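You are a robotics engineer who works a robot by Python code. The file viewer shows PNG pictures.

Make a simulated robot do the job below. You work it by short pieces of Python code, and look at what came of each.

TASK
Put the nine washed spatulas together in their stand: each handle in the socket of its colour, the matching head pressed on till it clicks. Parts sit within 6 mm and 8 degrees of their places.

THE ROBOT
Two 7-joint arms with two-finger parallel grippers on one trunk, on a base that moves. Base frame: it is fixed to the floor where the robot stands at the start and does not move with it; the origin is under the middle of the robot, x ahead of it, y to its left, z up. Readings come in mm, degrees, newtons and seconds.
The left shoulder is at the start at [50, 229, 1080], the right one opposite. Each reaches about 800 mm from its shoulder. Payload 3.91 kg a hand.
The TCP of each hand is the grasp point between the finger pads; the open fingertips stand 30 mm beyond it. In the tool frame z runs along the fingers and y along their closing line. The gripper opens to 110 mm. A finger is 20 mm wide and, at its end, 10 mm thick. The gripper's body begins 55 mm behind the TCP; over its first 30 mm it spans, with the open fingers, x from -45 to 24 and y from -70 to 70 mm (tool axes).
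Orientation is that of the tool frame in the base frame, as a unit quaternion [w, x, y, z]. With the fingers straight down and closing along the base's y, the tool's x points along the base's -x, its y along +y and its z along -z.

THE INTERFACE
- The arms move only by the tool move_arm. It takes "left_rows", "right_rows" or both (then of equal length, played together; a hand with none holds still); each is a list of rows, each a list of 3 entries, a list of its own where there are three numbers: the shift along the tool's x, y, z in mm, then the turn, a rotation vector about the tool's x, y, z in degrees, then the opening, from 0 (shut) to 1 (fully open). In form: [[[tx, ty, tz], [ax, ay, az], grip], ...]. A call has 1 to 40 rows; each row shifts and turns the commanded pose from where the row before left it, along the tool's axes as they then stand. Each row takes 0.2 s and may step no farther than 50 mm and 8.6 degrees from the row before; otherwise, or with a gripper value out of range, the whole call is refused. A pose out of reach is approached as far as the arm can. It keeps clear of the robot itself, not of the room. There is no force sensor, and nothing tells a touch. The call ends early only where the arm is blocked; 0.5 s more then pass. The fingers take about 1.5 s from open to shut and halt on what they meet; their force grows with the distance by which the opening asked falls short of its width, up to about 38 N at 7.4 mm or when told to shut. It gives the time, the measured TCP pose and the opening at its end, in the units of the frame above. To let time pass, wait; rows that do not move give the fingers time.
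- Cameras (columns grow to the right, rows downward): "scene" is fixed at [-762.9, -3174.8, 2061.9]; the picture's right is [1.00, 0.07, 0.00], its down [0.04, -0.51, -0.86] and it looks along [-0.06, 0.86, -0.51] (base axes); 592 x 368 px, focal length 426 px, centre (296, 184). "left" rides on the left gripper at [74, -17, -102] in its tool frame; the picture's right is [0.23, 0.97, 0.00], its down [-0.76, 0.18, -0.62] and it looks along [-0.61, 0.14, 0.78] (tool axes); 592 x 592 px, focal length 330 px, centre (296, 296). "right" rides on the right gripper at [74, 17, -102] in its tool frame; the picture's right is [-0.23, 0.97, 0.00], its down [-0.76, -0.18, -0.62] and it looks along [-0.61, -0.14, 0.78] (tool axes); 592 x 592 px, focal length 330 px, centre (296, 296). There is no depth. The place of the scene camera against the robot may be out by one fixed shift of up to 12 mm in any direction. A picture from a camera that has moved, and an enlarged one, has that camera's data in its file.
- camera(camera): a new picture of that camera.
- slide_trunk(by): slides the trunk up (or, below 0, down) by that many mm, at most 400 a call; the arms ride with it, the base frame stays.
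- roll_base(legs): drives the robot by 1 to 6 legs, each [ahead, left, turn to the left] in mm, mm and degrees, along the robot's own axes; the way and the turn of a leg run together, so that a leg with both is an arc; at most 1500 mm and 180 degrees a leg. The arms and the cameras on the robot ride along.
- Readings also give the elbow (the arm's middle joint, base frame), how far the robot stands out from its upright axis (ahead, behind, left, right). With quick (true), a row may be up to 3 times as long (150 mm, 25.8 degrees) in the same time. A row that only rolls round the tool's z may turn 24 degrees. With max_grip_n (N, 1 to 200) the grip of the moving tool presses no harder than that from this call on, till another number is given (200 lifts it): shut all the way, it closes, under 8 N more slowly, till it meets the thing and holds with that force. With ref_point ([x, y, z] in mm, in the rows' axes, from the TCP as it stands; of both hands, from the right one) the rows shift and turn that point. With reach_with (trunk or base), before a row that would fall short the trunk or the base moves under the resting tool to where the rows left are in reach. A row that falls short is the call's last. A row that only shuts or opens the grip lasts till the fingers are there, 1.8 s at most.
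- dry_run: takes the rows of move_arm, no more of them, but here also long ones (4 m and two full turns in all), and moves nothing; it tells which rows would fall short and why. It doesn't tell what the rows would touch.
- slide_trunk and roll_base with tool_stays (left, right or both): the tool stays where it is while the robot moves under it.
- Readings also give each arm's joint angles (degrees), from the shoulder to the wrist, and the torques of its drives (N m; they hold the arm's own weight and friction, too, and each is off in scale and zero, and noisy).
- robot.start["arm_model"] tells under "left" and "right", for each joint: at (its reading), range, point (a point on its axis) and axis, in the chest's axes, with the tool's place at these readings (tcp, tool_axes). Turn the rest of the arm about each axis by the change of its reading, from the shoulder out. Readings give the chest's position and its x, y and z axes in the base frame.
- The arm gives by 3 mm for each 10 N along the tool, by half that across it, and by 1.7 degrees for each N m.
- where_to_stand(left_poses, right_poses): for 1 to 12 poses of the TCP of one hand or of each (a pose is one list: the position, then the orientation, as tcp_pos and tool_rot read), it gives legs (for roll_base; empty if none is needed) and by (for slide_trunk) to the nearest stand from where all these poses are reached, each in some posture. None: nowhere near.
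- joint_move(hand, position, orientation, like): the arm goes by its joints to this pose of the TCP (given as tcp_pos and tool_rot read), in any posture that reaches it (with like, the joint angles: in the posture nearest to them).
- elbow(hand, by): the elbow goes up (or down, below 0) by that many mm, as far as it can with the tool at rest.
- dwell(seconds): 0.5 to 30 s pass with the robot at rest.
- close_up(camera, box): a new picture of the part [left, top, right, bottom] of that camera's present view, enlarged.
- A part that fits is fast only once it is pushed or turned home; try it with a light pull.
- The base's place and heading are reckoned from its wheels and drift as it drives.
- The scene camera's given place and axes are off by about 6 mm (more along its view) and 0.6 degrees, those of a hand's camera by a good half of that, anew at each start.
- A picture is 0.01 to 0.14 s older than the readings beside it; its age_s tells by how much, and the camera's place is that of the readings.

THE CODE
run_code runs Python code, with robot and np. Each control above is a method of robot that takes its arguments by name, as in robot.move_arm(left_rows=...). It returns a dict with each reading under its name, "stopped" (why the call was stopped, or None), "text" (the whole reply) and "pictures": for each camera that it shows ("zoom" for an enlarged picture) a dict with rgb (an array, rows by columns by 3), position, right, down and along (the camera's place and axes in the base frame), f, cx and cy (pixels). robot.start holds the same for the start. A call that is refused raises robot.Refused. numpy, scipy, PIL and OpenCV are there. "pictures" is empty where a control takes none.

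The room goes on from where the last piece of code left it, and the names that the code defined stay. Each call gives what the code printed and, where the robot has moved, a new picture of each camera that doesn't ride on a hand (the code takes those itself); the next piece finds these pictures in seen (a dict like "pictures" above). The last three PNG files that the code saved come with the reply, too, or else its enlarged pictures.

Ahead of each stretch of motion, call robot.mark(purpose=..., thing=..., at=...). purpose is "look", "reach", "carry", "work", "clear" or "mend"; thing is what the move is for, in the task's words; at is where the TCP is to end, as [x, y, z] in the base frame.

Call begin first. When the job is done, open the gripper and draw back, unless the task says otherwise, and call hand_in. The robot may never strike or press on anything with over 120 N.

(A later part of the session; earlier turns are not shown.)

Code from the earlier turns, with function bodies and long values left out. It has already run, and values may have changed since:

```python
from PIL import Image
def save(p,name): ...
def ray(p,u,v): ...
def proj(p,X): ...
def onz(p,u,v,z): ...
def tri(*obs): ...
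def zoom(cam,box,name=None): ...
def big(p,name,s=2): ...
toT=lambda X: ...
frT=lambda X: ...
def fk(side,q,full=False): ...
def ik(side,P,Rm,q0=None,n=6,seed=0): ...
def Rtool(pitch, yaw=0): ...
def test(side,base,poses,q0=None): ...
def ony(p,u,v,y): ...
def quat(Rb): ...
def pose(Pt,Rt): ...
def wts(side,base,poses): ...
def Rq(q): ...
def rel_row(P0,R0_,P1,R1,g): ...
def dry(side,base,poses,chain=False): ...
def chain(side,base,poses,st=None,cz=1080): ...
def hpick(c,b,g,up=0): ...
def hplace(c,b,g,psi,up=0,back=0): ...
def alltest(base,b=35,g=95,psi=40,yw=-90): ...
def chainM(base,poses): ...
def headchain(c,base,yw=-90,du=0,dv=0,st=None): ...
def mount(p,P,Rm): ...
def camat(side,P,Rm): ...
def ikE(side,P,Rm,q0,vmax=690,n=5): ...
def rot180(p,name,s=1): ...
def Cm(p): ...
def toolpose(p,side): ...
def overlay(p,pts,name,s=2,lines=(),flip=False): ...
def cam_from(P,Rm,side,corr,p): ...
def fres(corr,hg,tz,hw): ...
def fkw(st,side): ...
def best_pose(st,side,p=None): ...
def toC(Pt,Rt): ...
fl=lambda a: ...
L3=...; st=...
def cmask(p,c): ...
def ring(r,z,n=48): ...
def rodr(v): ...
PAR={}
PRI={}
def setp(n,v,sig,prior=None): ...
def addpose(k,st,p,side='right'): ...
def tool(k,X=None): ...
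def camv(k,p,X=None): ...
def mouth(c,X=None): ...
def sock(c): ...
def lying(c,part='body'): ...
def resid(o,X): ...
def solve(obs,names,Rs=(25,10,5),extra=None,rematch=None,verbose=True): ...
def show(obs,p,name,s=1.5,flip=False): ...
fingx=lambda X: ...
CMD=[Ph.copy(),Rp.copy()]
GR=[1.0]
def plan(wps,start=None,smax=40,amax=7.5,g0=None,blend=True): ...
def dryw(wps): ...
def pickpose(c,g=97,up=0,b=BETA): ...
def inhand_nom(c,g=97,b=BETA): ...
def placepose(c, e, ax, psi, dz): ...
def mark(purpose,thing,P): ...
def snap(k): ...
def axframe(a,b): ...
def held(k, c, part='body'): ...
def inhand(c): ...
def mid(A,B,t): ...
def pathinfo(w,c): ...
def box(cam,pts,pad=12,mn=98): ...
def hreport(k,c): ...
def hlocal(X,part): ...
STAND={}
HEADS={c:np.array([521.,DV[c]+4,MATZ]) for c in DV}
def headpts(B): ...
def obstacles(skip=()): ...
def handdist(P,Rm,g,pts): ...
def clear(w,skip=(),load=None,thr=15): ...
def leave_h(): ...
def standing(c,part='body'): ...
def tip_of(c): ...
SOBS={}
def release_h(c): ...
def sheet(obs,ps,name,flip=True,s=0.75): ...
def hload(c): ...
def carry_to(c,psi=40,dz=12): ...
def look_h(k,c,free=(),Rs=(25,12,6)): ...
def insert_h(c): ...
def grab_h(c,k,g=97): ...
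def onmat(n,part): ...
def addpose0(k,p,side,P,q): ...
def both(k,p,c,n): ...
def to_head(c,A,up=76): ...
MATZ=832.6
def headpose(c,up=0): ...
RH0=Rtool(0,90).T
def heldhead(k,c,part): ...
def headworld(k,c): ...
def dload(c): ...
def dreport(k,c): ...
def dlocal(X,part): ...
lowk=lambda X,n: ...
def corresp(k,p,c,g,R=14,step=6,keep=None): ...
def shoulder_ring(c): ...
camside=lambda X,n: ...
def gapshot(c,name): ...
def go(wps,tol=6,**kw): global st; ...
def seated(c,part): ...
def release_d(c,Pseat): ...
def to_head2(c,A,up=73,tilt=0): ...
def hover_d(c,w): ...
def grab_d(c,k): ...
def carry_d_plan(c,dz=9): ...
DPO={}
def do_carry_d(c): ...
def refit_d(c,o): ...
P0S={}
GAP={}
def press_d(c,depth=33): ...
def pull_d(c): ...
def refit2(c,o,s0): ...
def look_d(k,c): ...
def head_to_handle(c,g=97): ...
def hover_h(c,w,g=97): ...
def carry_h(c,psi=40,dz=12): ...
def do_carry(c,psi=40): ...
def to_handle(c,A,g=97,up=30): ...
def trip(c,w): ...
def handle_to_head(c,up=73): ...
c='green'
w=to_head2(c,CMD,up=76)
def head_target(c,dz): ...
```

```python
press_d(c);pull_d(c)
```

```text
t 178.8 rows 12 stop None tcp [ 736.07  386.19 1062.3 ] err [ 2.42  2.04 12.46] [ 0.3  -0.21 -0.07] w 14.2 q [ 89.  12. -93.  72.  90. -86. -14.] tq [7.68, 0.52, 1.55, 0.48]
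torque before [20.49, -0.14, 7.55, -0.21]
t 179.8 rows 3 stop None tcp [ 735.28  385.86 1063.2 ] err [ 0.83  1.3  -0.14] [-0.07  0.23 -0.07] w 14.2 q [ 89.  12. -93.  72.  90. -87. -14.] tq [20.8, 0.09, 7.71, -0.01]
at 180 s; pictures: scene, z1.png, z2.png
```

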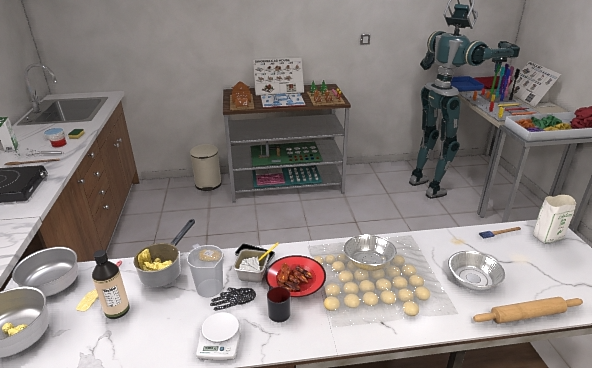

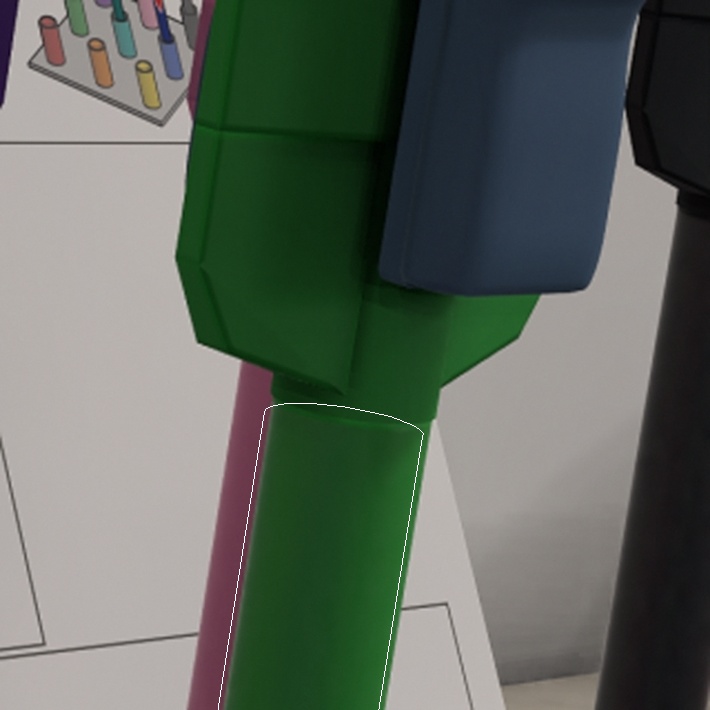

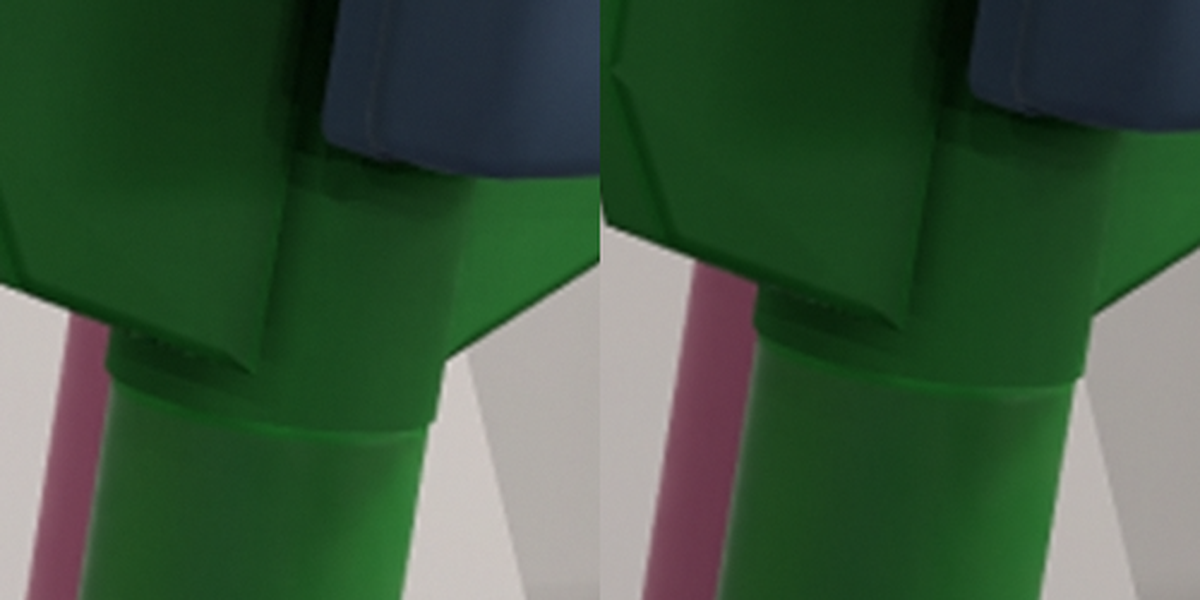

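```python
def pull_d(c):
    go([(P0S[c]-[0,0,24-6],CMD[1],0,5.1)],tol=8)
    GAP[c].append(gapshot(c,'z1.png'))
    a=np.hstack([g['rgb'][150:400,180:430] for g in GAP[c][::-1][:2]]);Image.fromarray(a.astype(np.uint8)).rotate(180).resize((1200,600),Image.LANCZOS).save('z2.png')
release_d(c,P0S[c]+[0.3,0.3,-24-.3])
c='red';w=head_to_handle(c);res=clear(w,thr=35);print([np.round(a[0]) for a in w])
```

```text
t 181.8 rows 7 stop None tcp [ 736.49  384.87 1138.6 ] err [1.75 0.02 2.06] [ 0.01  0.14 -0.  ] w 33.2 q [ 96.  11. -90.  71.  95. -93. -15.] tq [20.65, 0.2, 7.64, -0.6]
pdrgreen [-0.04 -0.11 -0.28  0.   -0.02 -0.  ] +- [0.29 0.33 0.41 0.07 0.06 0.07]
tgreen [0.29 0.79] +- [0.83 0.2 ]
sgreen [-0.1  -0.05  0.24  0.08  0.16] +- [0.25 0.27 0.83 0.08 0.11]
[('drgreen', 'green', 42, 0.8), ('L', 'green', 9, 0.6), ('drgreen', 'green', 143, 0.7), ('L', 'green', 152, 0.5), ('L', 'green', 57, 0.6)]
rows 18 close: {'top green': (8.0, 'f', 0), 'top teal': (20.2, 'f', 0), 'top blue': (4.4, 'body', 10), 'rack red': (13.1, 'f', 17)}
every row is in reach
[array([ 673.,  338., 1140.]), array([ 673.,  169., 1092.]), array([730.,  20., 956.]), array([739.,  -8., 896.])]
at 182 s; pictures: scene, z1.png
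```

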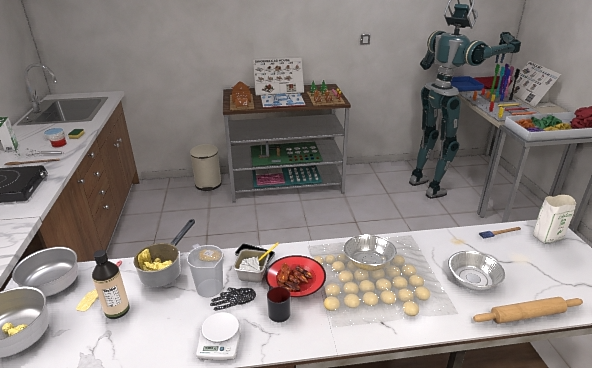

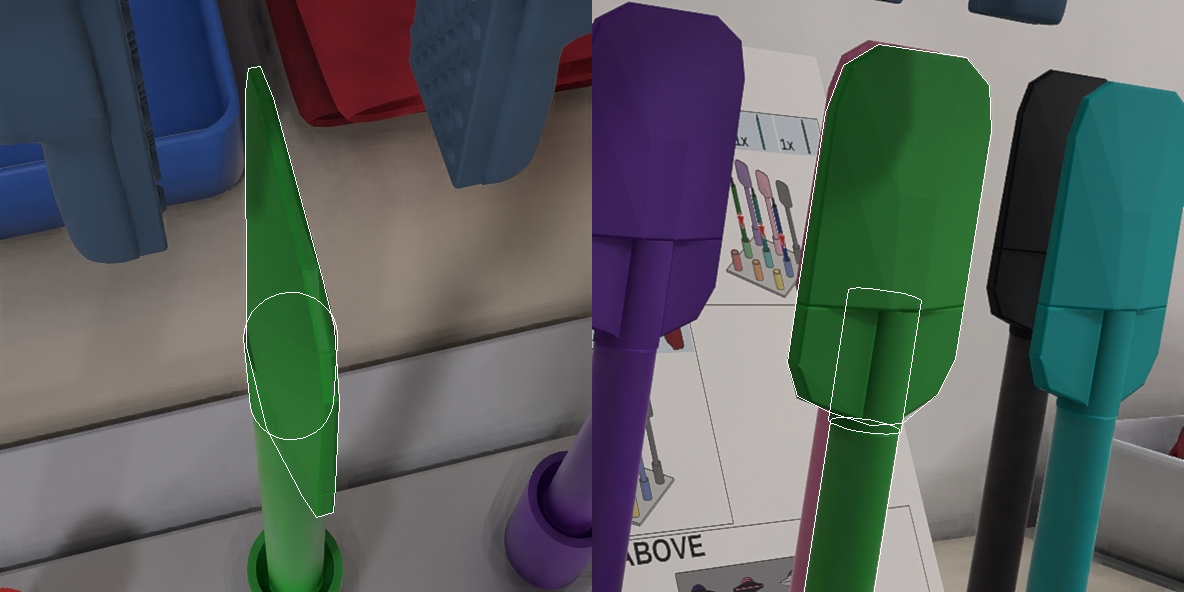

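```python
A=(CMD[0],CMD[1]);B=pickpose(c,97,30)
w=[(np.array([675,335,1141.]),mid(A,B,.1)[1],.25),(np.array([655,150,1118.]),mid(A,B,.45)[1],.2),(np.array([690,45,1020.]),mid(A,B,.78)[1],.2),(np.array([732,0,935.]),mid(A,B,.97)[1],.2),(B[0],B[1],.2,20)]
res=clear(w,thr=35)
sv=list(CMD);sg=GR[0];ST0=dict(STAND)
for a in ('red','orange','yellow'):
    e,ax=inhand_nom(a)
    for psi in (15,25,40,50,60):
        Bp=placepose(a,e,ax,psi,-53);ob=obstacles();out={}
        for P in (Bp[0],Bp[0]+[0,0,65],Bp[0]-55*Bp[1][:,2]):
            for k_,pts in ob.items():
                d_,n_=handdist(P,Bp[1],.27,pts)
                if d_<min(30,out.get(k_,(99,))[0]): out[k_]=(round(d_),n_)
        print(a,psi,out)
    STAND[a]='handle'
STAND.clear();STAND.update(ST0)
```

```text
rows 18 close: {'top green': (8.5, 'f', 0), 'top teal': (19.1, 'f', 0), 'rack red': (13.1, 'f', 17)}
every row is in reach
red 15 {}
red 25 {'head orange': (20, 'cam')}
red 40 {'head orange': (1, 'cam')}
red 50 {'head orange': (5, 'cam')}
red 60 {'head orange': (19, 'cam')}
orange 15 {'head orange': (9, 'cam')}
orange 25 {'head orange': (5, 'cam')}
orange 40 {'head orange': (16, 'cam')}
orange 50 {}
orange 60 {}
yellow 15 {}
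yellow 25 {}
yellow 40 {}
yellow 50 {}
yellow 60 {}
at 182 s; pictures: scene
```

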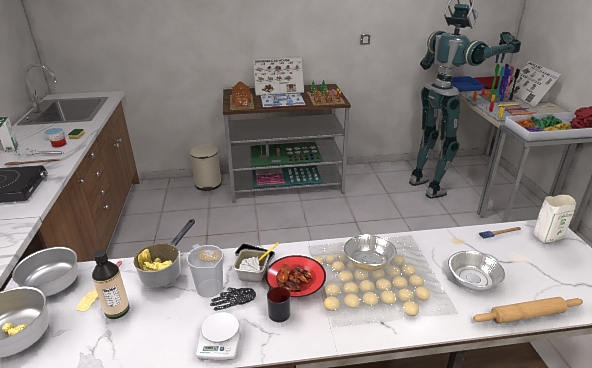

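```python
hover_h(c,w)
```

```text
rows 18 close: {'top green': (8.5, 'f', 0), 'rack red': (13.1, 'f', 17)}
every row is in reach
t 185.9 rows 18 stop None tcp [739.31  -6.85 896.6 ] err [-0.16  0.98  0.49] [ 0.11  0.25 -0.11] w 22.3 q [  72.   48. -105.   56.  110.  -93.   21.] tq [16.1, 2.34, 5.61, -0.73]
phvred [-0.05 -0.04  0.04 -0.    0.    0.  ] +- [0.42 0.38 0.43 0.07 0.07 0.07]
hred [630.03  -8.71   0.52] +- [0.56 0.41 0.15]
[('hvred', 'red', 173, 0.3)]
tool-cmd [0.2  1.23 0.06] tool-want [-0.02  1.12  0.06]
at 186 s; pictures: scene, z2.png
```

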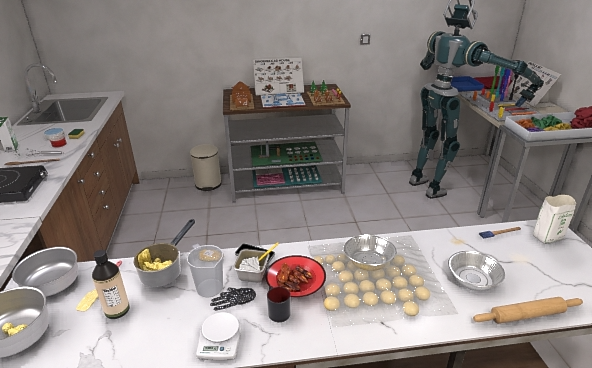

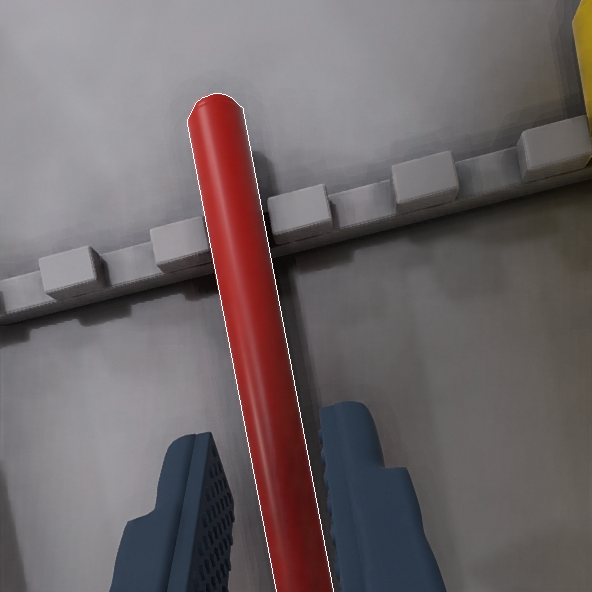

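```python
grab_h(c,'hv'+c);w,res=carry_to(c,63);print({k:v for k,v in res.items() if v[0]<30})
B=w[-1];clear(w+[(B[0]-[0,0,65],B[1],0),(B[0]-[0,0,65]-55*B[1][:,2],B[1],.27)],thr=30);pathinfo(w,c)
```

```text
t 187.3 rows 4 stop None tcp [739.55  -7.62 866.5 ] err [0.06 1.93 0.45] [ 0.14  0.25 -0.  ] w 13.8 q [  68.   44. -104.   50.  110.  -91.   17.] tq [16.16, 4.43, 4.56, -1.03]
rows 22 close: {'sock red': (6.9, 'load', 21)}
every row is in reach
{'sock red': (6.9, 'load', 21), 'sock orange': (28.9, 'load', 16)}
rows 26 close: {'sock red': (27.9, 'f', 23), 'head orange': (23.1, 'cam', 23)}
every row is in reach
tcp [739. -10. 866.] foot [630. -10. 848.] tip [833.  -9. 847.] cam [ 736.    7. 1008.]
tcp [739. -10. 916.] foot [630. -10. 898.] tip [833.  -9. 897.] cam [ 736.    7. 1058.]
tcp [721.  15. 935.] foot [617.   6. 898.] tip [816.  26. 932.] cam [ 694.   16. 1076.]
tcp [704.  39. 954.] foot [608.  25. 899.] tip [796.  60. 969.] cam [ 654.   22. 1087.]
tcp [685.  70. 973.] foot [602.  53. 901.] tip [ 770.   98. 1006.] cam [ 615.   33. 1093.]
tcp [665. 108. 992.] foot [599.  92. 904.] tip [ 739.  140. 1044.] cam [ 580.   49. 1092.]
tcp [ 645.  146. 1012.] foot [599. 134. 912.] tip [ 704.  178. 1079.] cam [ 552.   67. 1087.]
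tcp [ 636.  201. 1024.] foot [610. 197. 916.] tip [ 678.  230. 1104.] cam [ 542.  104. 1072.]
tcp [ 638.  272. 1028.] foot [631. 278. 917.] tip [ 662.  295. 1117.] cam [ 549.  161. 1047.]
tcp [ 641.  320. 1026.] foot [645. 333. 916.] tip [ 654.  339. 1119.] cam [ 558.  203. 1030.]
tcp [ 644.  344. 1018.] foot [650. 359. 908.] tip [ 655.  362. 1111.] cam [ 562.  226. 1018.]
tcp [ 647.  368. 1010.] foot [656. 385. 900.] tip [ 656.  385. 1103.] cam [ 567.  249. 1006.]
at 187 s; pictures: scene
```

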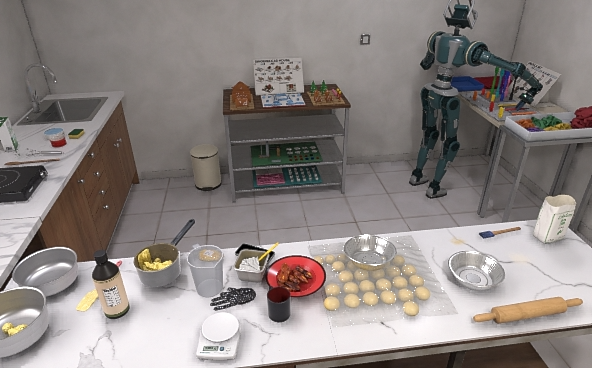

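```python
do_carry(c,63)
```

```text
rows 22 close: {'sock red': (6.9, 'load', 21)}
every row is in reach
rows 26 close: {'head orange': (23.1, 'cam', 23)}
every row is in reach
t 192.3 rows 22 stop None tcp [ 647.91  369.1  1011.2 ] err [0.87 0.64 1.64] [ 0.1   0.22 -0.13] w 13.8 q [ 64.  41. -94. 121.  17. -43.  59.] tq [14.45, 1.28, 7.38, 4.12]
pprered [ 0.17 -0.3  -0.43 -0.03 -0.02 -0.  ] +- [0.24 0.3  0.27 0.07 0.07 0.07]
ired [78.62  0.2  79.22 -0.27  0.06] +- [0.15 0.13 0.44 0.12 0.18]
[('prered', 'red', 26, 0.1), ('prered', 'red', 149, 0.7), ('L', 'red', 127, 0.5), ('L', 'red', 82, 0.3), ('L', 'red', 83, 0.2), ('L', 'red', 51, 0.6)]
foot-mouth [ 1.36  1.88 12.84] lean deg [-0.01 -0.47] tool-cmd [1.09 0.39 1.27]
at 192 s; pictures: scene, z1.png
```

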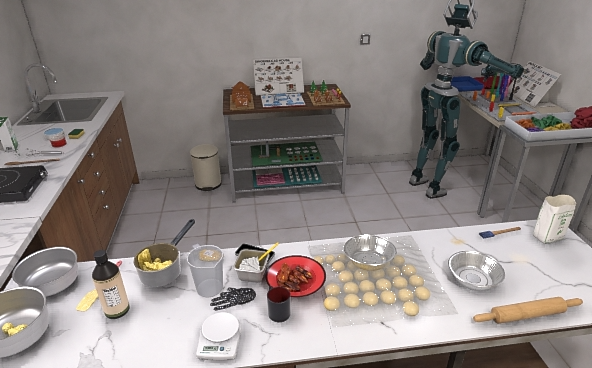

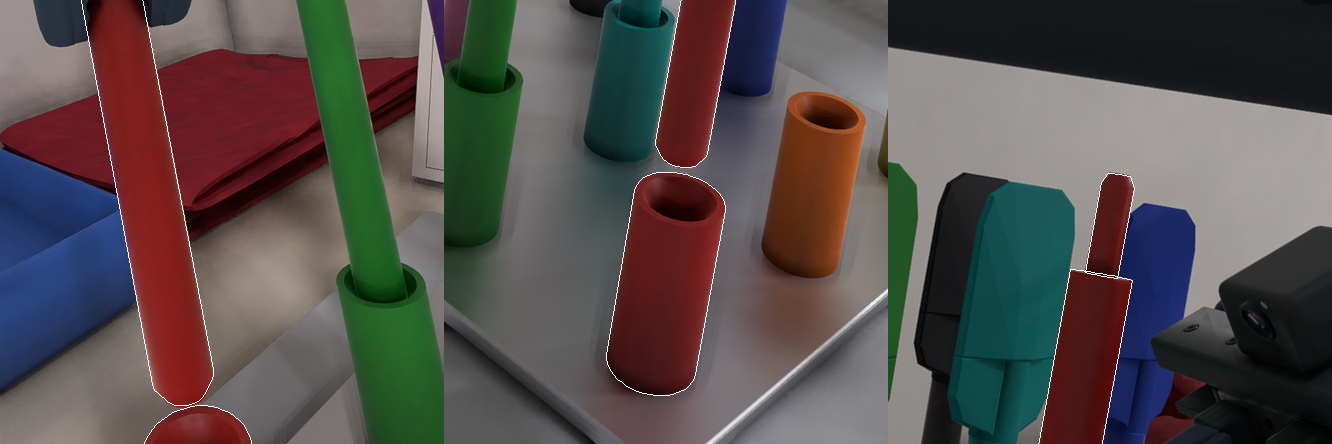

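```python
insert_h(c);o,zs=release_h(c);sheet(o,zs,'z1.png')
def to_handle3(c,g=97):
    A=(CMD[0],CMD[1]);B=pickpose(c,g,30);d=B[0]-A[0];v1=min(A[0][1]+.35*d[1],190);v2=min(A[0][1]+.7*d[1],v1-.45*(v1-B[0][1]))
    return [(np.array([A[0][0]+12,v1,A[0][2]]),mid(A,B,.25)[1],.2),(np.array([A[0][0]+.55*d[0],v2,965.]),mid(A,B,.6)[1],.2),(np.array([B[0][0]-8,B[0][1]+.1*(v2-B[0][1]),925.]),mid(A,B,.94)[1],.2),(B[0],B[1],.2,15)]
c='orange';w=to_handle3(c);res=clear(w,thr=35)
if min(v[0] for k_,v in res.items() if not k_.startswith('rack'))>15 and 'every' in dryw(w): hover_h(c,w)
```

```text
t 194.2 rows 8 stop None tcp [646.96 368.49 947.9 ] err [1.26 1.   3.53] [ 0.2   0.03 -0.09] w 13.8 q [ 55.  39. -94. 114.   8. -38.  60.] tq [10.26, 1.84, 4.97, 2.76]
give 2.259979254624909 [14.45, 1.28, 7.38, 4.12, -0.34, 0.45, 0.09] [10.26, 1.84, 4.97, 2.76, -0.07, 0.02, 0.13]
t 195.7 rows 4 stop None tcp [627.55 328.84 977.3 ] err [2.4  1.31 1.21] [ 0.16  0.01 -0.22] w 29.5 q [ 57.  47. -95. 125.   8. -40.  61.] tq [11.38, 1.47, 6.2, 4.24]
prelred [-0.42  0.54  0.6   0.04  0.    0.02] +- [0.25 0.33 0.32 0.07 0.07 0.07]
sred [-0.15  0.08 -0.24  0.05  0.08] +- [0.2  0.28 0.2  0.1  0.15]
[('relred', 'red', 86, 0.3), ('relred', 'red', 78, 0.4), ('L', 'red', 100, 0.4), ('L', 'red', 87, 0.2), ('L', 'red', 83, 0.3), ('L', 'red', 39, 0.3)]
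tip [ 655.53  385.43 1041.34] [  0.02   0.37 153.13]
rows 17 close: {'rack orange': (13.1, 'f', 16)}
every row is in reach
rows 17 close: {'rack orange': (13.1, 'f', 16)}
every row is in reach
t 199.5 rows 17 stop None tcp [ 741.34 -102.02  896.4 ] err [1.18 2.04 0.29] [-0.01  0.27  0.18] w 22.0 q [  72.   52. -109.   46.  110.  -94.    6.] tq [15.34, 3.85, 4.81, -0.94]
phvorange [-0.14 -0.19  0.07 -0.    0.01  0.01] +- [0.42 0.38 0.43 0.07 0.07 0.07]
horange [ 631.21 -104.79    0.66] +- [0.56 0.41 0.15]
[('hvorange', 'orange', 172, 0.3)]
tool-cmd [0.51 1.37 0.32] tool-want [-0.2   0.84  0.32]
at 199 s; pictures: scene, z1.png, z2.png
```

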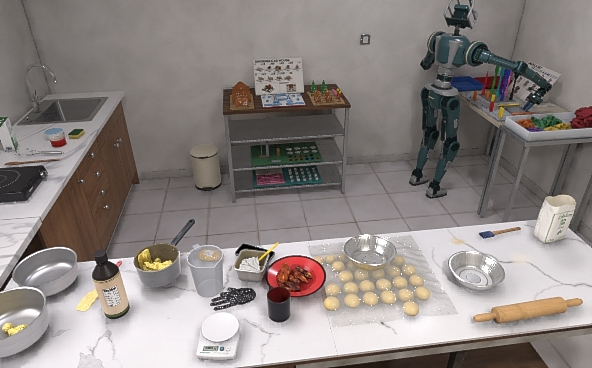

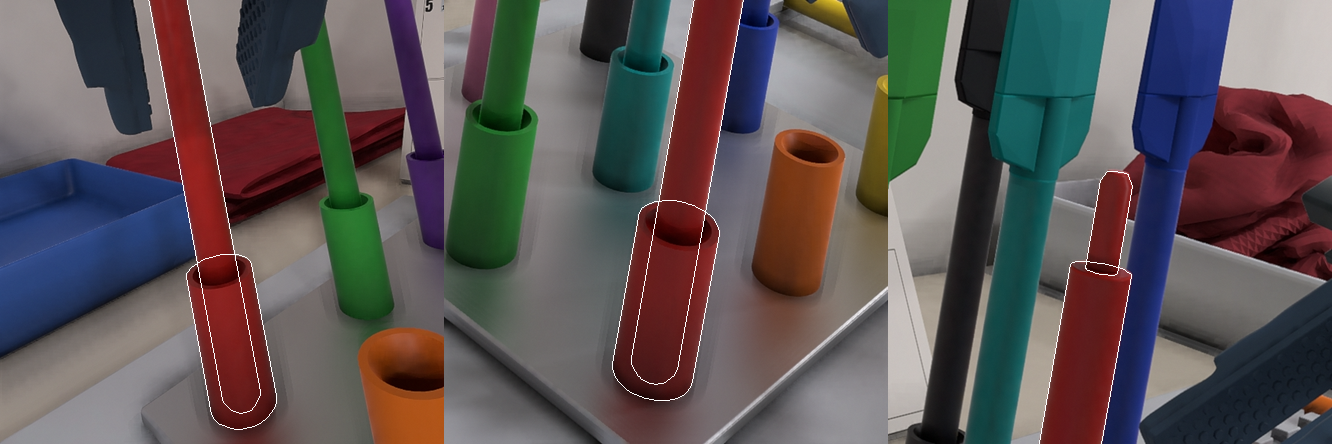

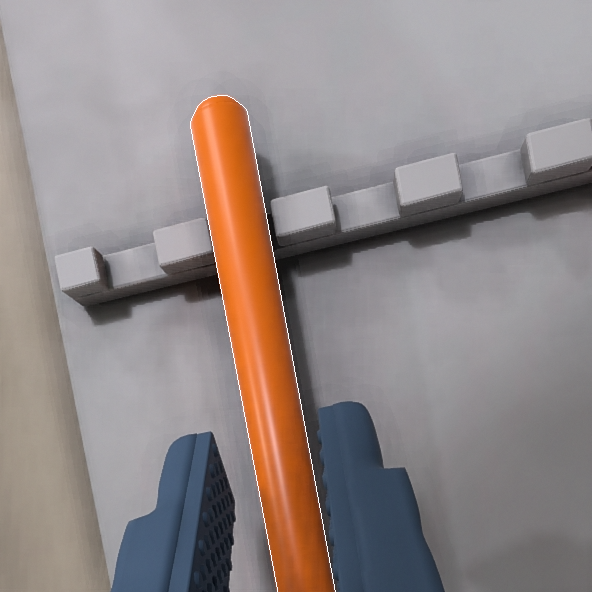

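```python
def safe_carry(c,psis):
    for psi in psis:
        w,res=carry_to(c,psi);B=w[-1];full=w+[(B[0]-[0,0,65],B[1],0),(B[0]-[0,0,65]-55*B[1][:,2],B[1],.27)]
        r2=clear(full,thr=30)
        m=min([v[0] for k_,v in res.items() if k_!='sock '+c and not k_.startswith('rack')]+[v[0] for k_,v in r2.items() if not k_.startswith('rack')])
        if m>15 and 'every' in dryw(full): do_carry(c,psi);return True
    print('no path');return False
grab_h(c,'hv'+c);safe_carry(c,(52,60))
```

```text
t 200.9 rows 4 stop None tcp [ 742.12 -104.04  865.3 ] err [ 1.76  1.47 -0.49] [-0.02  0.16  0.15] w 13.4 q [  67.   47. -108.   38.  111.  -92.    2.] tq [15.37, 5.32, 3.54, -2.31]
rows 21 close: {'sock orange': (6.9, 'load', 20)}
every row is in reach
rows 25 close: {'sock orange': (27.9, 'f', 22)}
every row is in reach
rows 21 close: {'sock orange': (6.9, 'load', 20)}
every row is in reach
rows 25 close: {}
every row is in reach
t 205.5 rows 21 stop None tcp [ 646.19  289.4  1010.  ] err [ 1.41 -1.02  0.44] [ 0.22  0.13 -0.11] w 13.4 q [  65.   53. -100.  132.    5.  -49.   73.] tq [11.7, 2.25, 6.78, 4.22]
ppreorange [-0.01  1.16  0.57  0.06 -0.    0.  ] +- [0.27 0.27 0.27 0.07 0.07 0.07]
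iorange [79.95  0.29 79.74 -0.16  0.12] +- [0.16 0.12 0.44 0.1  0.17]
[('preorange', 'orange', 21, 0.1), ('preorange', 'orange', 184, 0.5), ('L', 'orange', 118, 0.6), ('L', 'orange', 84, 0.4), ('L', 'orange', 85, 0.5), ('L', 'orange', 44, 0.1)]
foot-mouth [ 2.1   1.52 11.34] lean deg [-0.11 -0.52] tool-cmd [1.62 0.06 1.1 ]
at 206 s; pictures: scene, z1.png
```

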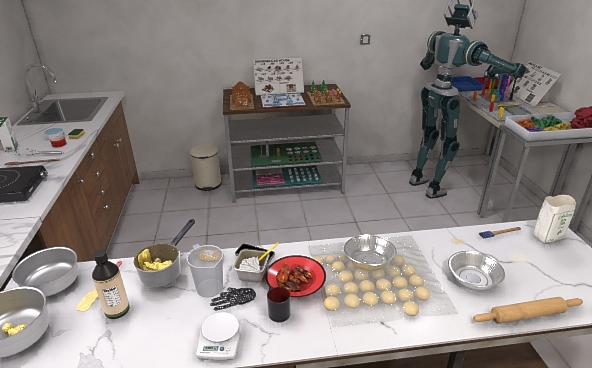

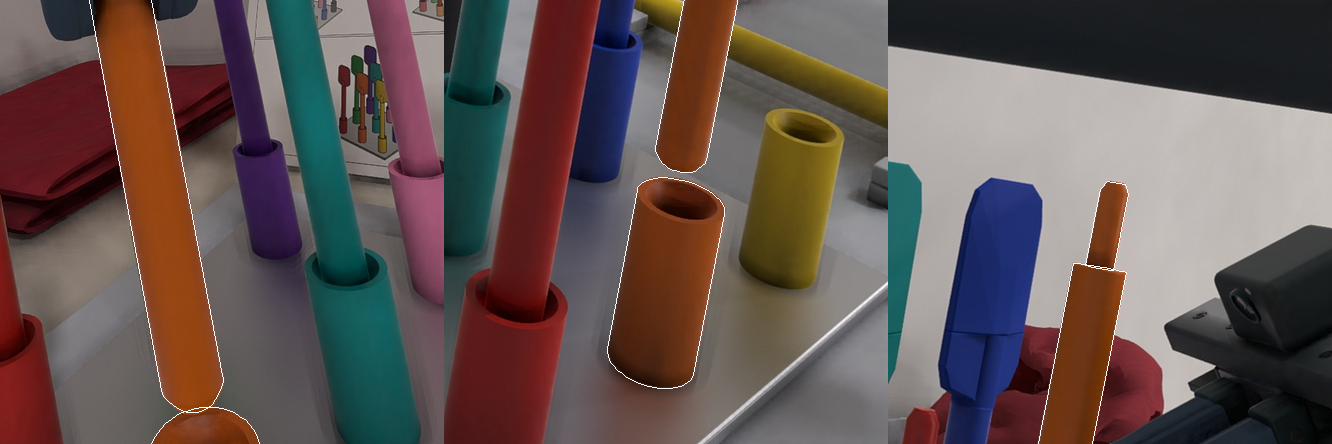

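```python
insert_h(c);o,zs=release_h(c);sheet(o,zs,'z1.png')
c='yellow';A=(CMD[0],CMD[1]);B=pickpose(c,97,30)
w=[(np.array([A[0][0]+15,165,A[0][2]]),mid(A,B,.25)[1],.2),(np.array([690,102,965.]),mid(A,B,.6)[1],.2),(np.array([B[0][0]-8,B[0][1]+1,925.]),mid(A,B,.94)[1],.2),(B[0],B[1],.2,15)]
res=clear(w,thr=35)
if min(v[0] for k_,v in res.items() if not k_.startswith('rack'))>15 and 'every' in dryw(w): hover_h(c,w)
```

```text
t 207.5 rows 8 stop None tcp [644.61 290.15 950.6 ] err [1.72 0.24 4.72] [ 0.21 -0.17 -0.03] w 13.4 q [  57.   50. -102.  124.   -7.  -45.   78.] tq [8.32, 2.26, 4.47, 2.72]
give 3.6158774857265144 [11.7, 2.25, 6.78, 4.22, -0.46, 0.21, 0.16] [8.32, 2.26, 4.47, 2.72, 0.0, 0.2, 0.16]
t 209.2 rows 4 stop None tcp [616.85 253.48 977.8 ] err [ 1.74 -1.17  0.15] [-0.21  0.39 -0.15] w 29.6 q [  57.   59. -102.  135.   -6.  -47.   76.] tq [9.25, 2.54, 5.94, 4.48]
prelorange [-0.65  0.79  0.37  0.05  0.02  0.03] +- [0.29 0.3  0.31 0.07 0.07 0.07]
sorange [ 0.1  -0.13  0.62  0.02 -0.08] +- [0.19 0.29 0.18 0.09 0.16]
[('relorange', 'orange', 81, 0.4), ('relorange', 'orange', 109, 0.5), ('L', 'orange', 94, 0.2), ('L', 'orange', 88, 0.4), ('L', 'orange', 87, 0.4), ('L', 'orange', 42, 0.7)]
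tip [ 656.42  304.7  1042.19] [  0.16  -0.4  153.98]
rows 16 close: {'top blue': (27.8, 'body', 10), 'stand orange': (33.2, 'f', 0), 'rack yellow': (13.1, 'f', 15)}
every row is in reach
rows 16 close: {'rack yellow': (13.1, 'f', 15)}
every row is in reach
t 212.9 rows 16 stop None tcp [739.59  88.13 896.8 ] err [ 0.6  -0.68  0.69] [-0.11  0.28 -0.09] w 21.9 q [  74.   38. -108.   56.  114.  -90.   30.] tq [18.24, 1.86, 5.19, -0.45]
phvyellow [ 0.    0.2  -0.1   0.   -0.   -0.01] +- [0.42 0.38 0.43 0.07 0.07 0.07]
hyellow [629.33  87.24   0.57] +- [0.56 0.41 0.15]
[('hvyellow', 'yellow', 174, 0.4)]
tool-cmd [ 0.83 -0.17  0.8 ] tool-want [0.84 0.3  0.8 ]
at 213 s; pictures: scene, z1.png, z2.png
```

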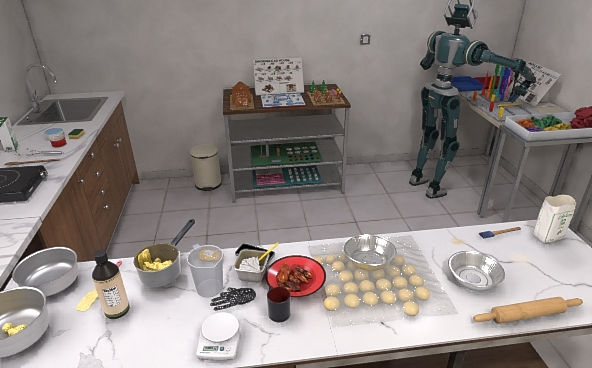

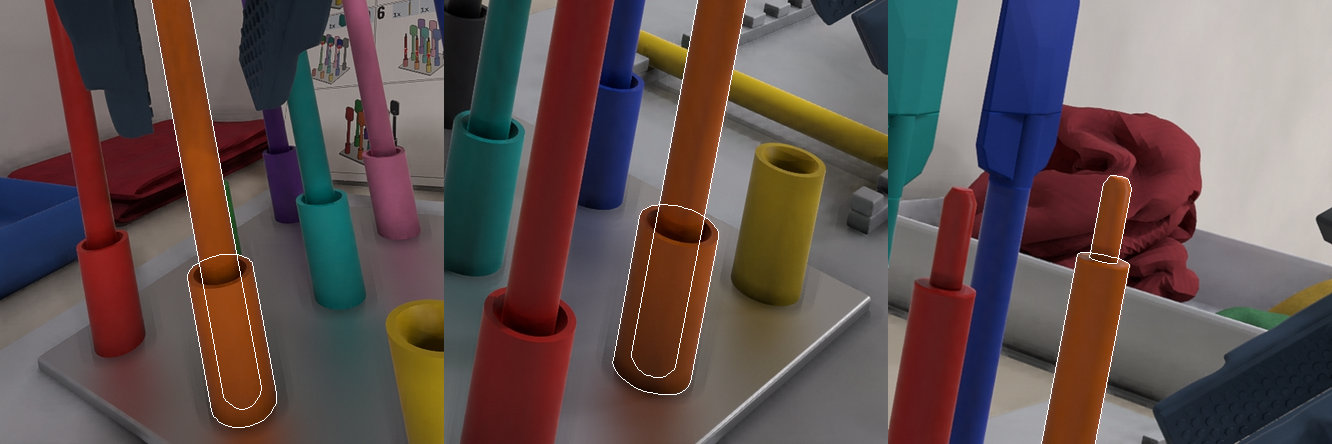

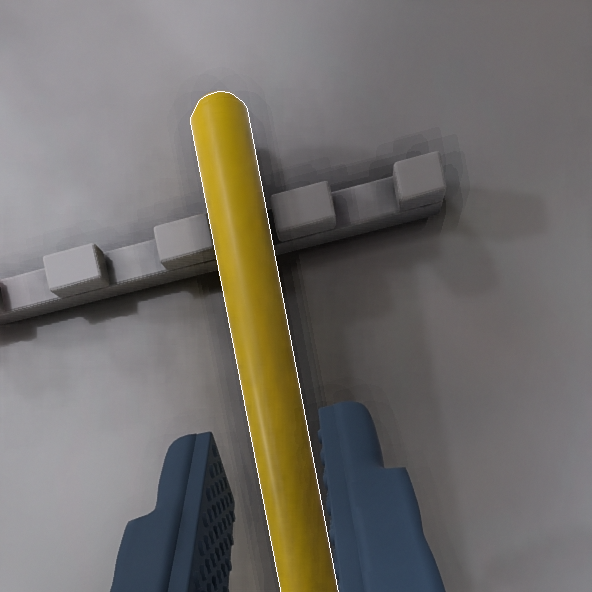

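```python
grab_h(c,'hv'+c);safe_carry(c,(52,60,45))
```

```text
t 214.3 rows 4 stop None tcp [737.93  88.49 864.8 ] err [-0.22  0.59 -0.51] [-0.23  0.18 -0.06] w 13.9 q [  70.   35. -107.   50.  113.  -89.   27.] tq [18.01, 1.56, 5.19, -0.56]
rows 19 close: {'top blue': (14.1, 'body', 6), 'sock yellow': (6.9, 'load', 18)}
every row is in reach
rows 23 close: {'top blue': (14.1, 'body', 6), 'sock yellow': (27.9, 'f', 20)}
every row is in reach
rows 19 close: {'top blue': (14.5, 'body', 6), 'sock yellow': (6.9, 'load', 18)}
every row is in reach
rows 23 close: {'top blue': (14.5, 'body', 6), 'sock yellow': (27.9, 'f', 20)}
every row is in reach
rows 18 close: {'top blue': (13.6, 'body', 5), 'sock yellow': (6.9, 'load', 17)}
every row is in reach
rows 22 close: {'top blue': (13.6, 'body', 5), 'sock yellow': (27.9, 'f', 19)}
every row is in reach
no path
at 214 s; pictures: scene
```

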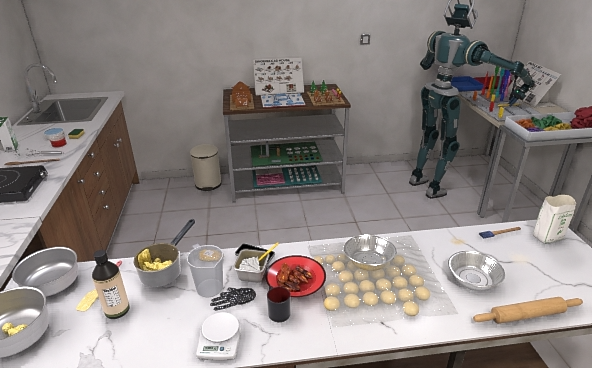

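```python
def carry_h(c,psi=40,dz=12):
    e,ax=inhand(c);B=placepose(c,e,ax,psi,dz);A=(CMD[0],CMD[1]);w=[]
    for t,u_,v_,zf in ((.3,702,A[0][1],900),(.7,655,A[0][1]+32,915),(.96,B[0][0]-3,B[0][1]-28,918)):
        Rm=mid(A,B,t)[1];w.append((np.array([u_,v_,zf-(Rm@e)[2]]),Rm,0))
    w.append((B[0],B[1],0,15));return w
safe_carry(c,(52,60,45))
```

```text
rows 20 close: {'sock yellow': (6.9, 'load', 19)}
every row is in reach
rows 24 close: {'sock yellow': (27.9, 'f', 21)}
every row is in reach
rows 20 close: {'sock yellow': (6.9, 'load', 19)}
every row is in reach
rows 24 close: {}
every row is in reach
t 218.8 rows 20 stop None tcp [ 646.72  211.55 1010.  ] err [1.18 1.09 0.44] [-0.32  0.27 -0.26] w 13.9 q [  66.   71. -104.  136.    2.  -36.   72.] tq [9.28, 2.52, 6.57, 4.51]
ppreyellow [ 0.08  0.19  0.12  0.01 -0.    0.  ] +- [0.27 0.26 0.26 0.07 0.07 0.07]
iyellow [78.43  0.14 77.3  -0.35 -0.  ] +- [0.17 0.12 0.44 0.12 0.17]
[('preyellow', 'yellow', 27, 0.1), ('preyellow', 'yellow', 183, 0.4), ('L', 'yellow', 106, 1.1), ('L', 'yellow', 84, 0.7), ('L', 'yellow', 90, 0.4), ('L', 'yellow', 37, 0.1)]
foot-mouth [ 0.98  0.63 13.3 ] lean deg [-0.15 -0.11] tool-cmd [1.36 1.14 0.59]
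at 219 s; pictures: scene, z1.png
```

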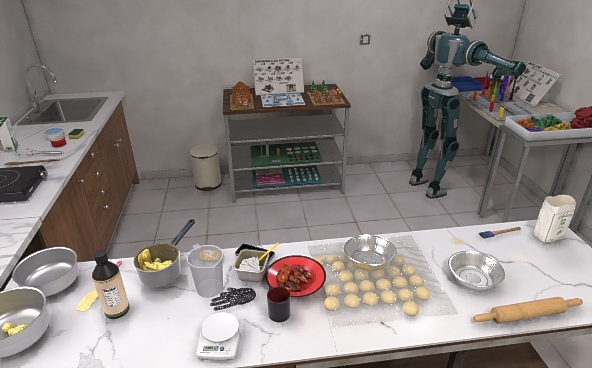

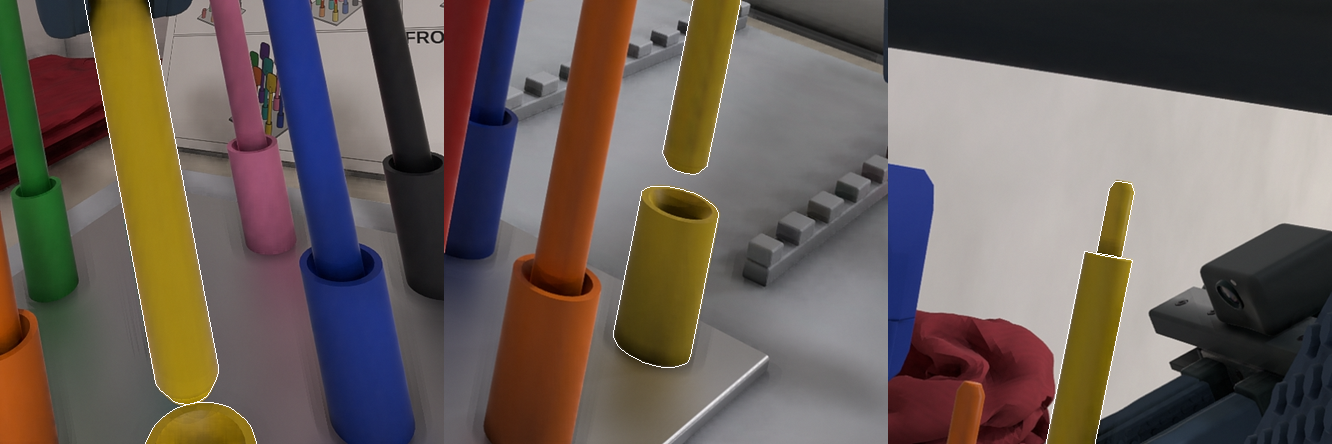

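```python
insert_h(c);o,zs=release_h(c);sheet(o,zs,'z1.png')
for a in HEADS: HEADS[a]=np.array([*PAR['d'+a][:2],MATZ])
w=handle_to_head(c,74);res=clear(w,thr=30);trip(c,w);print([np.round(a[0]) for a in w])
```

```text
t 221.1 rows 9 stop None tcp [646.68 211.87 947.1 ] err [1.85 1.83 3.29] [-0.16 -0.02 -0.23] w 13.9 q [  56.   66. -104.  128.  -14.  -34.   81.] tq [7.87, 3.45, 3.97, 3.93]
give 2.700897459789985 [9.28, 2.52, 6.57, 4.51, -0.4, 0.14, 0.16] [7.87, 3.45, 3.97, 3.93, -0.04, 0.28, 0.15]
t 222.7 rows 4 stop None tcp [617.53 175.39 977.3 ] err [0.46 0.86 1.96] [-0.24  0.06 -0.12] w 29.6 q [  56.   77. -104.  137.  -15.  -32.   80.] tq [7.04, 3.73, 5.52, 4.43]
prelyellow [ 0.12 -0.06 -0.21 -0.01 -0.   -0.  ] +- [0.29 0.3  0.3  0.07 0.07 0.07]
syellow [ 0.18  0.09  0.34 -0.04  0.11] +- [0.18 0.3  0.23 0.09 0.17]
[('relyellow', 'yellow', 80, 0.4), ('relyellow', 'yellow', 108, 0.5), ('L', 'yellow', 91, 0.6), ('L', 'yellow', 88, 0.6), ('L', 'yellow', 89, 0.6), ('L', 'yellow', 37, 0.1)]
tip [ 657.06  225.61 1041.91] [  0.05   0.47 153.7 ]
rows 12 close: {'head yellow': (13.2, 'f', 10)}
every row is in reach
trip: every row is in reach
[array([594.,  71., 978.]), array([562., -47., 969.]), array([ 535., -109.,  956.]), array([ 526., -120.,  949.])]
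at 223 s; pictures: scene, z1.png
```

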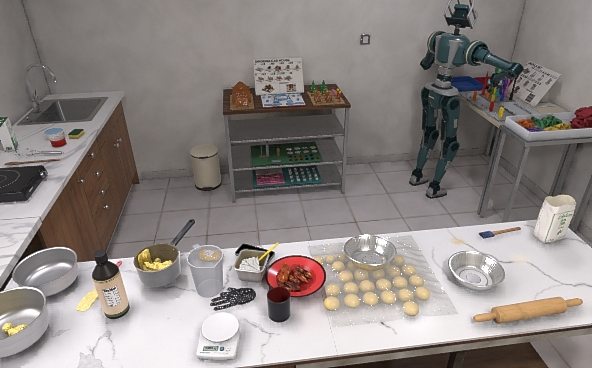

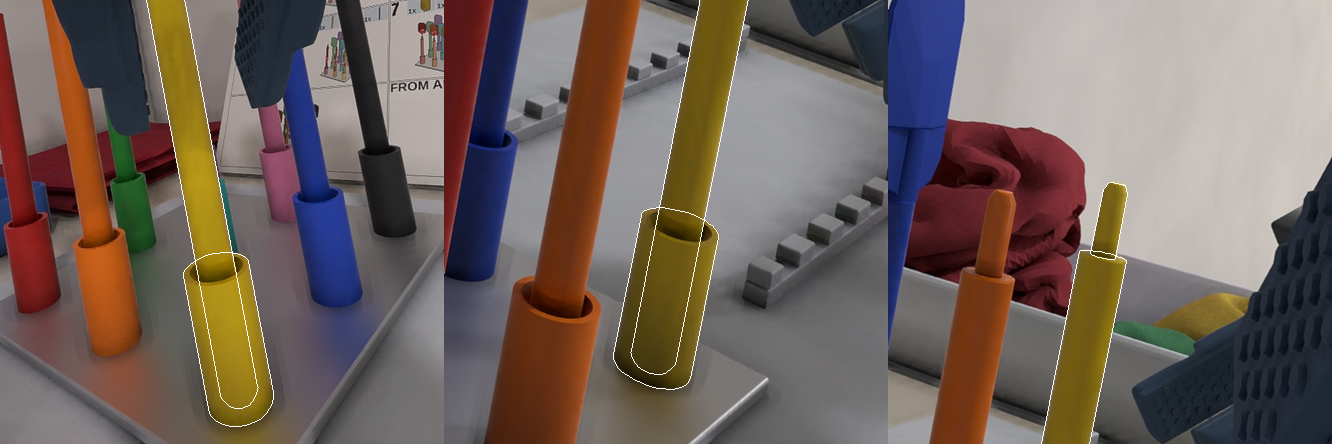

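```python
hover_d(c,w);print(toT(st['right_elbow']));trip(c,[])
```

```text
rows 12 close: {'head yellow': (13.2, 'f', 10)}
every row is in reach
t 225.5 rows 12 stop None tcp [ 527.51 -118.72  949.5 ] err [1.73 1.69 0.9 ] [-0.07  0.09 -0.19] w 33.7 q [  64.  114. -104.  131.   70.  -54.  -52.] tq [0.4, 4.26, 5.33, 2.06]
pdhyellow [ 0.07 -0.1   0.04 -0.    0.    0.  ] +- [0.41 0.41 0.43 0.07 0.07 0.07]
dyellow [ 525.83 -120.02    0.3 ] +- [0.43 0.5  0.37]
[('dhyellow', 'yellow', 26, 1.3), ('dhyellow', 'yellow', 89, 0.2)]
tool-cmd [1.5  1.19 0.8 ] tool-head [ 1.45  0.79 74.8 ]
[ 327.67 -254.83 1319.9 ]
trip: every row is in reach
at 225 s; pictures: scene, z2.png
```

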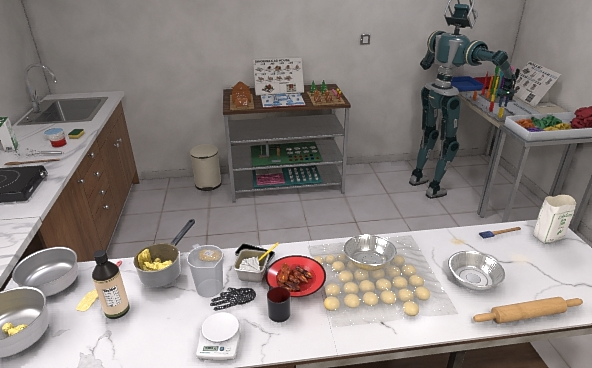

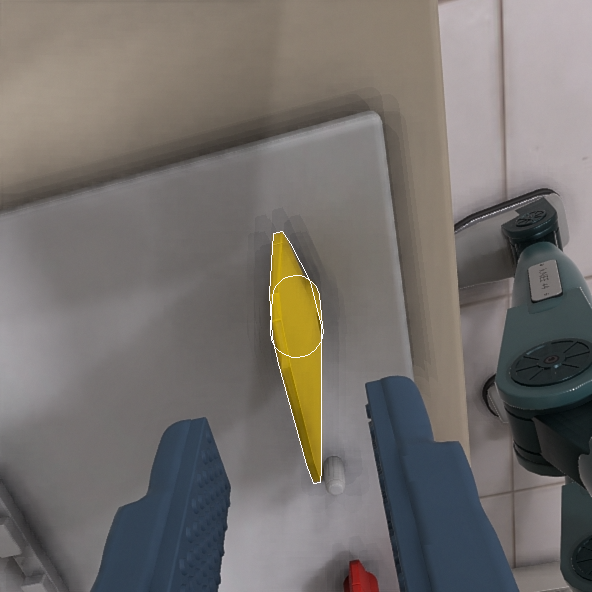

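```python
def look_d(k,c):
    p=snap(k);cr=camv(k,p);cl=camv('L',L3)
    zh_=zoom('right',box(cr,np.vstack([heldhead(k,c,'blade')(PAR),standing(c,'tip')(PAR)]),15))
    zy_=zoom('right',[240,100,380,240])
    zl_=zoom('left',box(cl,np.vstack([heldhead(k,c,'blade')(PAR),tip_of(c)-[0,0,45]]),8))
    o=[dict(k='L',p=zl_,c=c,g=heldhead(k,c,a)) for a in ('boss','blade')]+[dict(k='L',p=zl_,c=c,g=standing(c,a)) for a in ('body','tip')]
    o+=[dict(k=k,p=zy_,c=c,g=sock(c))]
    vis=[a for a in ('blue','teal','green') if 5<proj(cr,mouth(a))[0]<585 and 5<proj(cr,mouth(a))[1]<240]
    if vis:
        zw_=zoom('right',box(cr,np.vstack([sock(a)(PAR) for a in vis]),5));o+=[dict(k=k,p=zw_,c=a,g=sock(a),keep=lambda X,n:X[2]<884) for a in vis]
    o.append(dict(k=k,p=zh_,c=c,g=heldhead(k,c,'blade'),keep=lambda X,n:n[0]<-.6))
    j0=PRI['j'+c][0];setp('j'+c,[j0[0],-.1,j0[2],.1,0,0],[1,.15,.8,.15,.6,2.5])
    solve(o,['p'+k,'j'+c],Rs=(20,10),verbose=False)
    o+=[dict(k=k,p=zh_,c=None,g=heldhead(k,c,'blade'),keep=lambda X,n:n[1]<-.85),dict(k=k,p=zy_,c=None,g=shoulder_ring(c),keep=lambda X,n:n[1]<.3 and n[0]>-.6),dict(k=k,p=zy_,c=None,g=standing(c),keep=lambda X,n:935<X[2]<1000)]
    solve(o+SOBS[c],['p'+k,'j'+c,'s'+c,'prel'+c],Rs=(8,4),rematch=o)
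    sheet(o,(zh_,zy_),'z1.png',False,1);show(o,zl_,'z2.png',1.3,True);return o
def do_carry_d(c):
    w=carry_d_plan(c);res=clear(w,load=dload(c),thr=25);assert min(v[0] for v in res.values())>6 and 'every' in dryw(w)
    mark('carry',c+' head',w[-1][0]-[0,0,33]);go(w)
    DPO[c]=look_d('dp'+c,c);dreport('dp'+c,c)
grab_d(c,'dh'+c);do_carry_d(c)
```

```text
t 227.4 rows 6 stop None tcp [ 525.54 -120.23  874.9 ] err [1.21 1.57 1.1 ] [0.09 0.07 0.  ] w 14.3 q [  59.  102. -114.  122.   60.  -42.  -42.] tq [2.2, 5.71, 4.56, 2.21]
rows 19 close: {'stand yellow': (7.9, 'load', 18)}
every row is in reach
t 231.6 rows 19 stop None tcp [ 658.2   226.94 1093.7 ] err [1.94 2.77 0.58] [ 0.02  0.16 -0.24] w 14.3 q [ 86.  43. -83. 115.  89. -95.  -3.] tq [15.19, 1.0, 7.42, 0.82]
pdpyellow [ 0.2  -0.22 -0.18 -0.05 -0.   -0.01] +- [0.11 0.22 0.28 0.05 0.03 0.06]
jyellow [-0.15 -0.04 42.42  0.07  0.08 -0.11] +- [0.2  0.09 0.29 0.08 0.37 0.22]
syellow [ 0.18  0.06  0.39 -0.02  0.06] +- [0.14 0.26 0.16 0.06 0.11]
prelyellow [ 0.16 -0.11 -0.2   0.01  0.01 -0.  ] +- [0.28 0.3  0.31 0.06 0.06 0.07]
[('L', 'yellow', 18, 0.1), ('L', 'yellow', 66, 0.2), ('L', 'yellow', 44, 0.6), ('L', 'yellow', 33, 0.1), ('dpyellow', 'yellow', 69, 0.3), ('dpyellow', 'blue', 39, 0.3), ('dpyellow', 'yellow', 57, 0.4), ('dpyellow', None, 3, 0.1), ('dpyellow', None, 24, 0.2), ('dpyellow', None, 47, 0.3)]
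base-tip [1.05 1.59 9.  ] head rot [-0.06  0.1   0.36] tool-cmd [1.99 2.66 0.26]
at 232 s; pictures: scene, z1.png, z2.png
```

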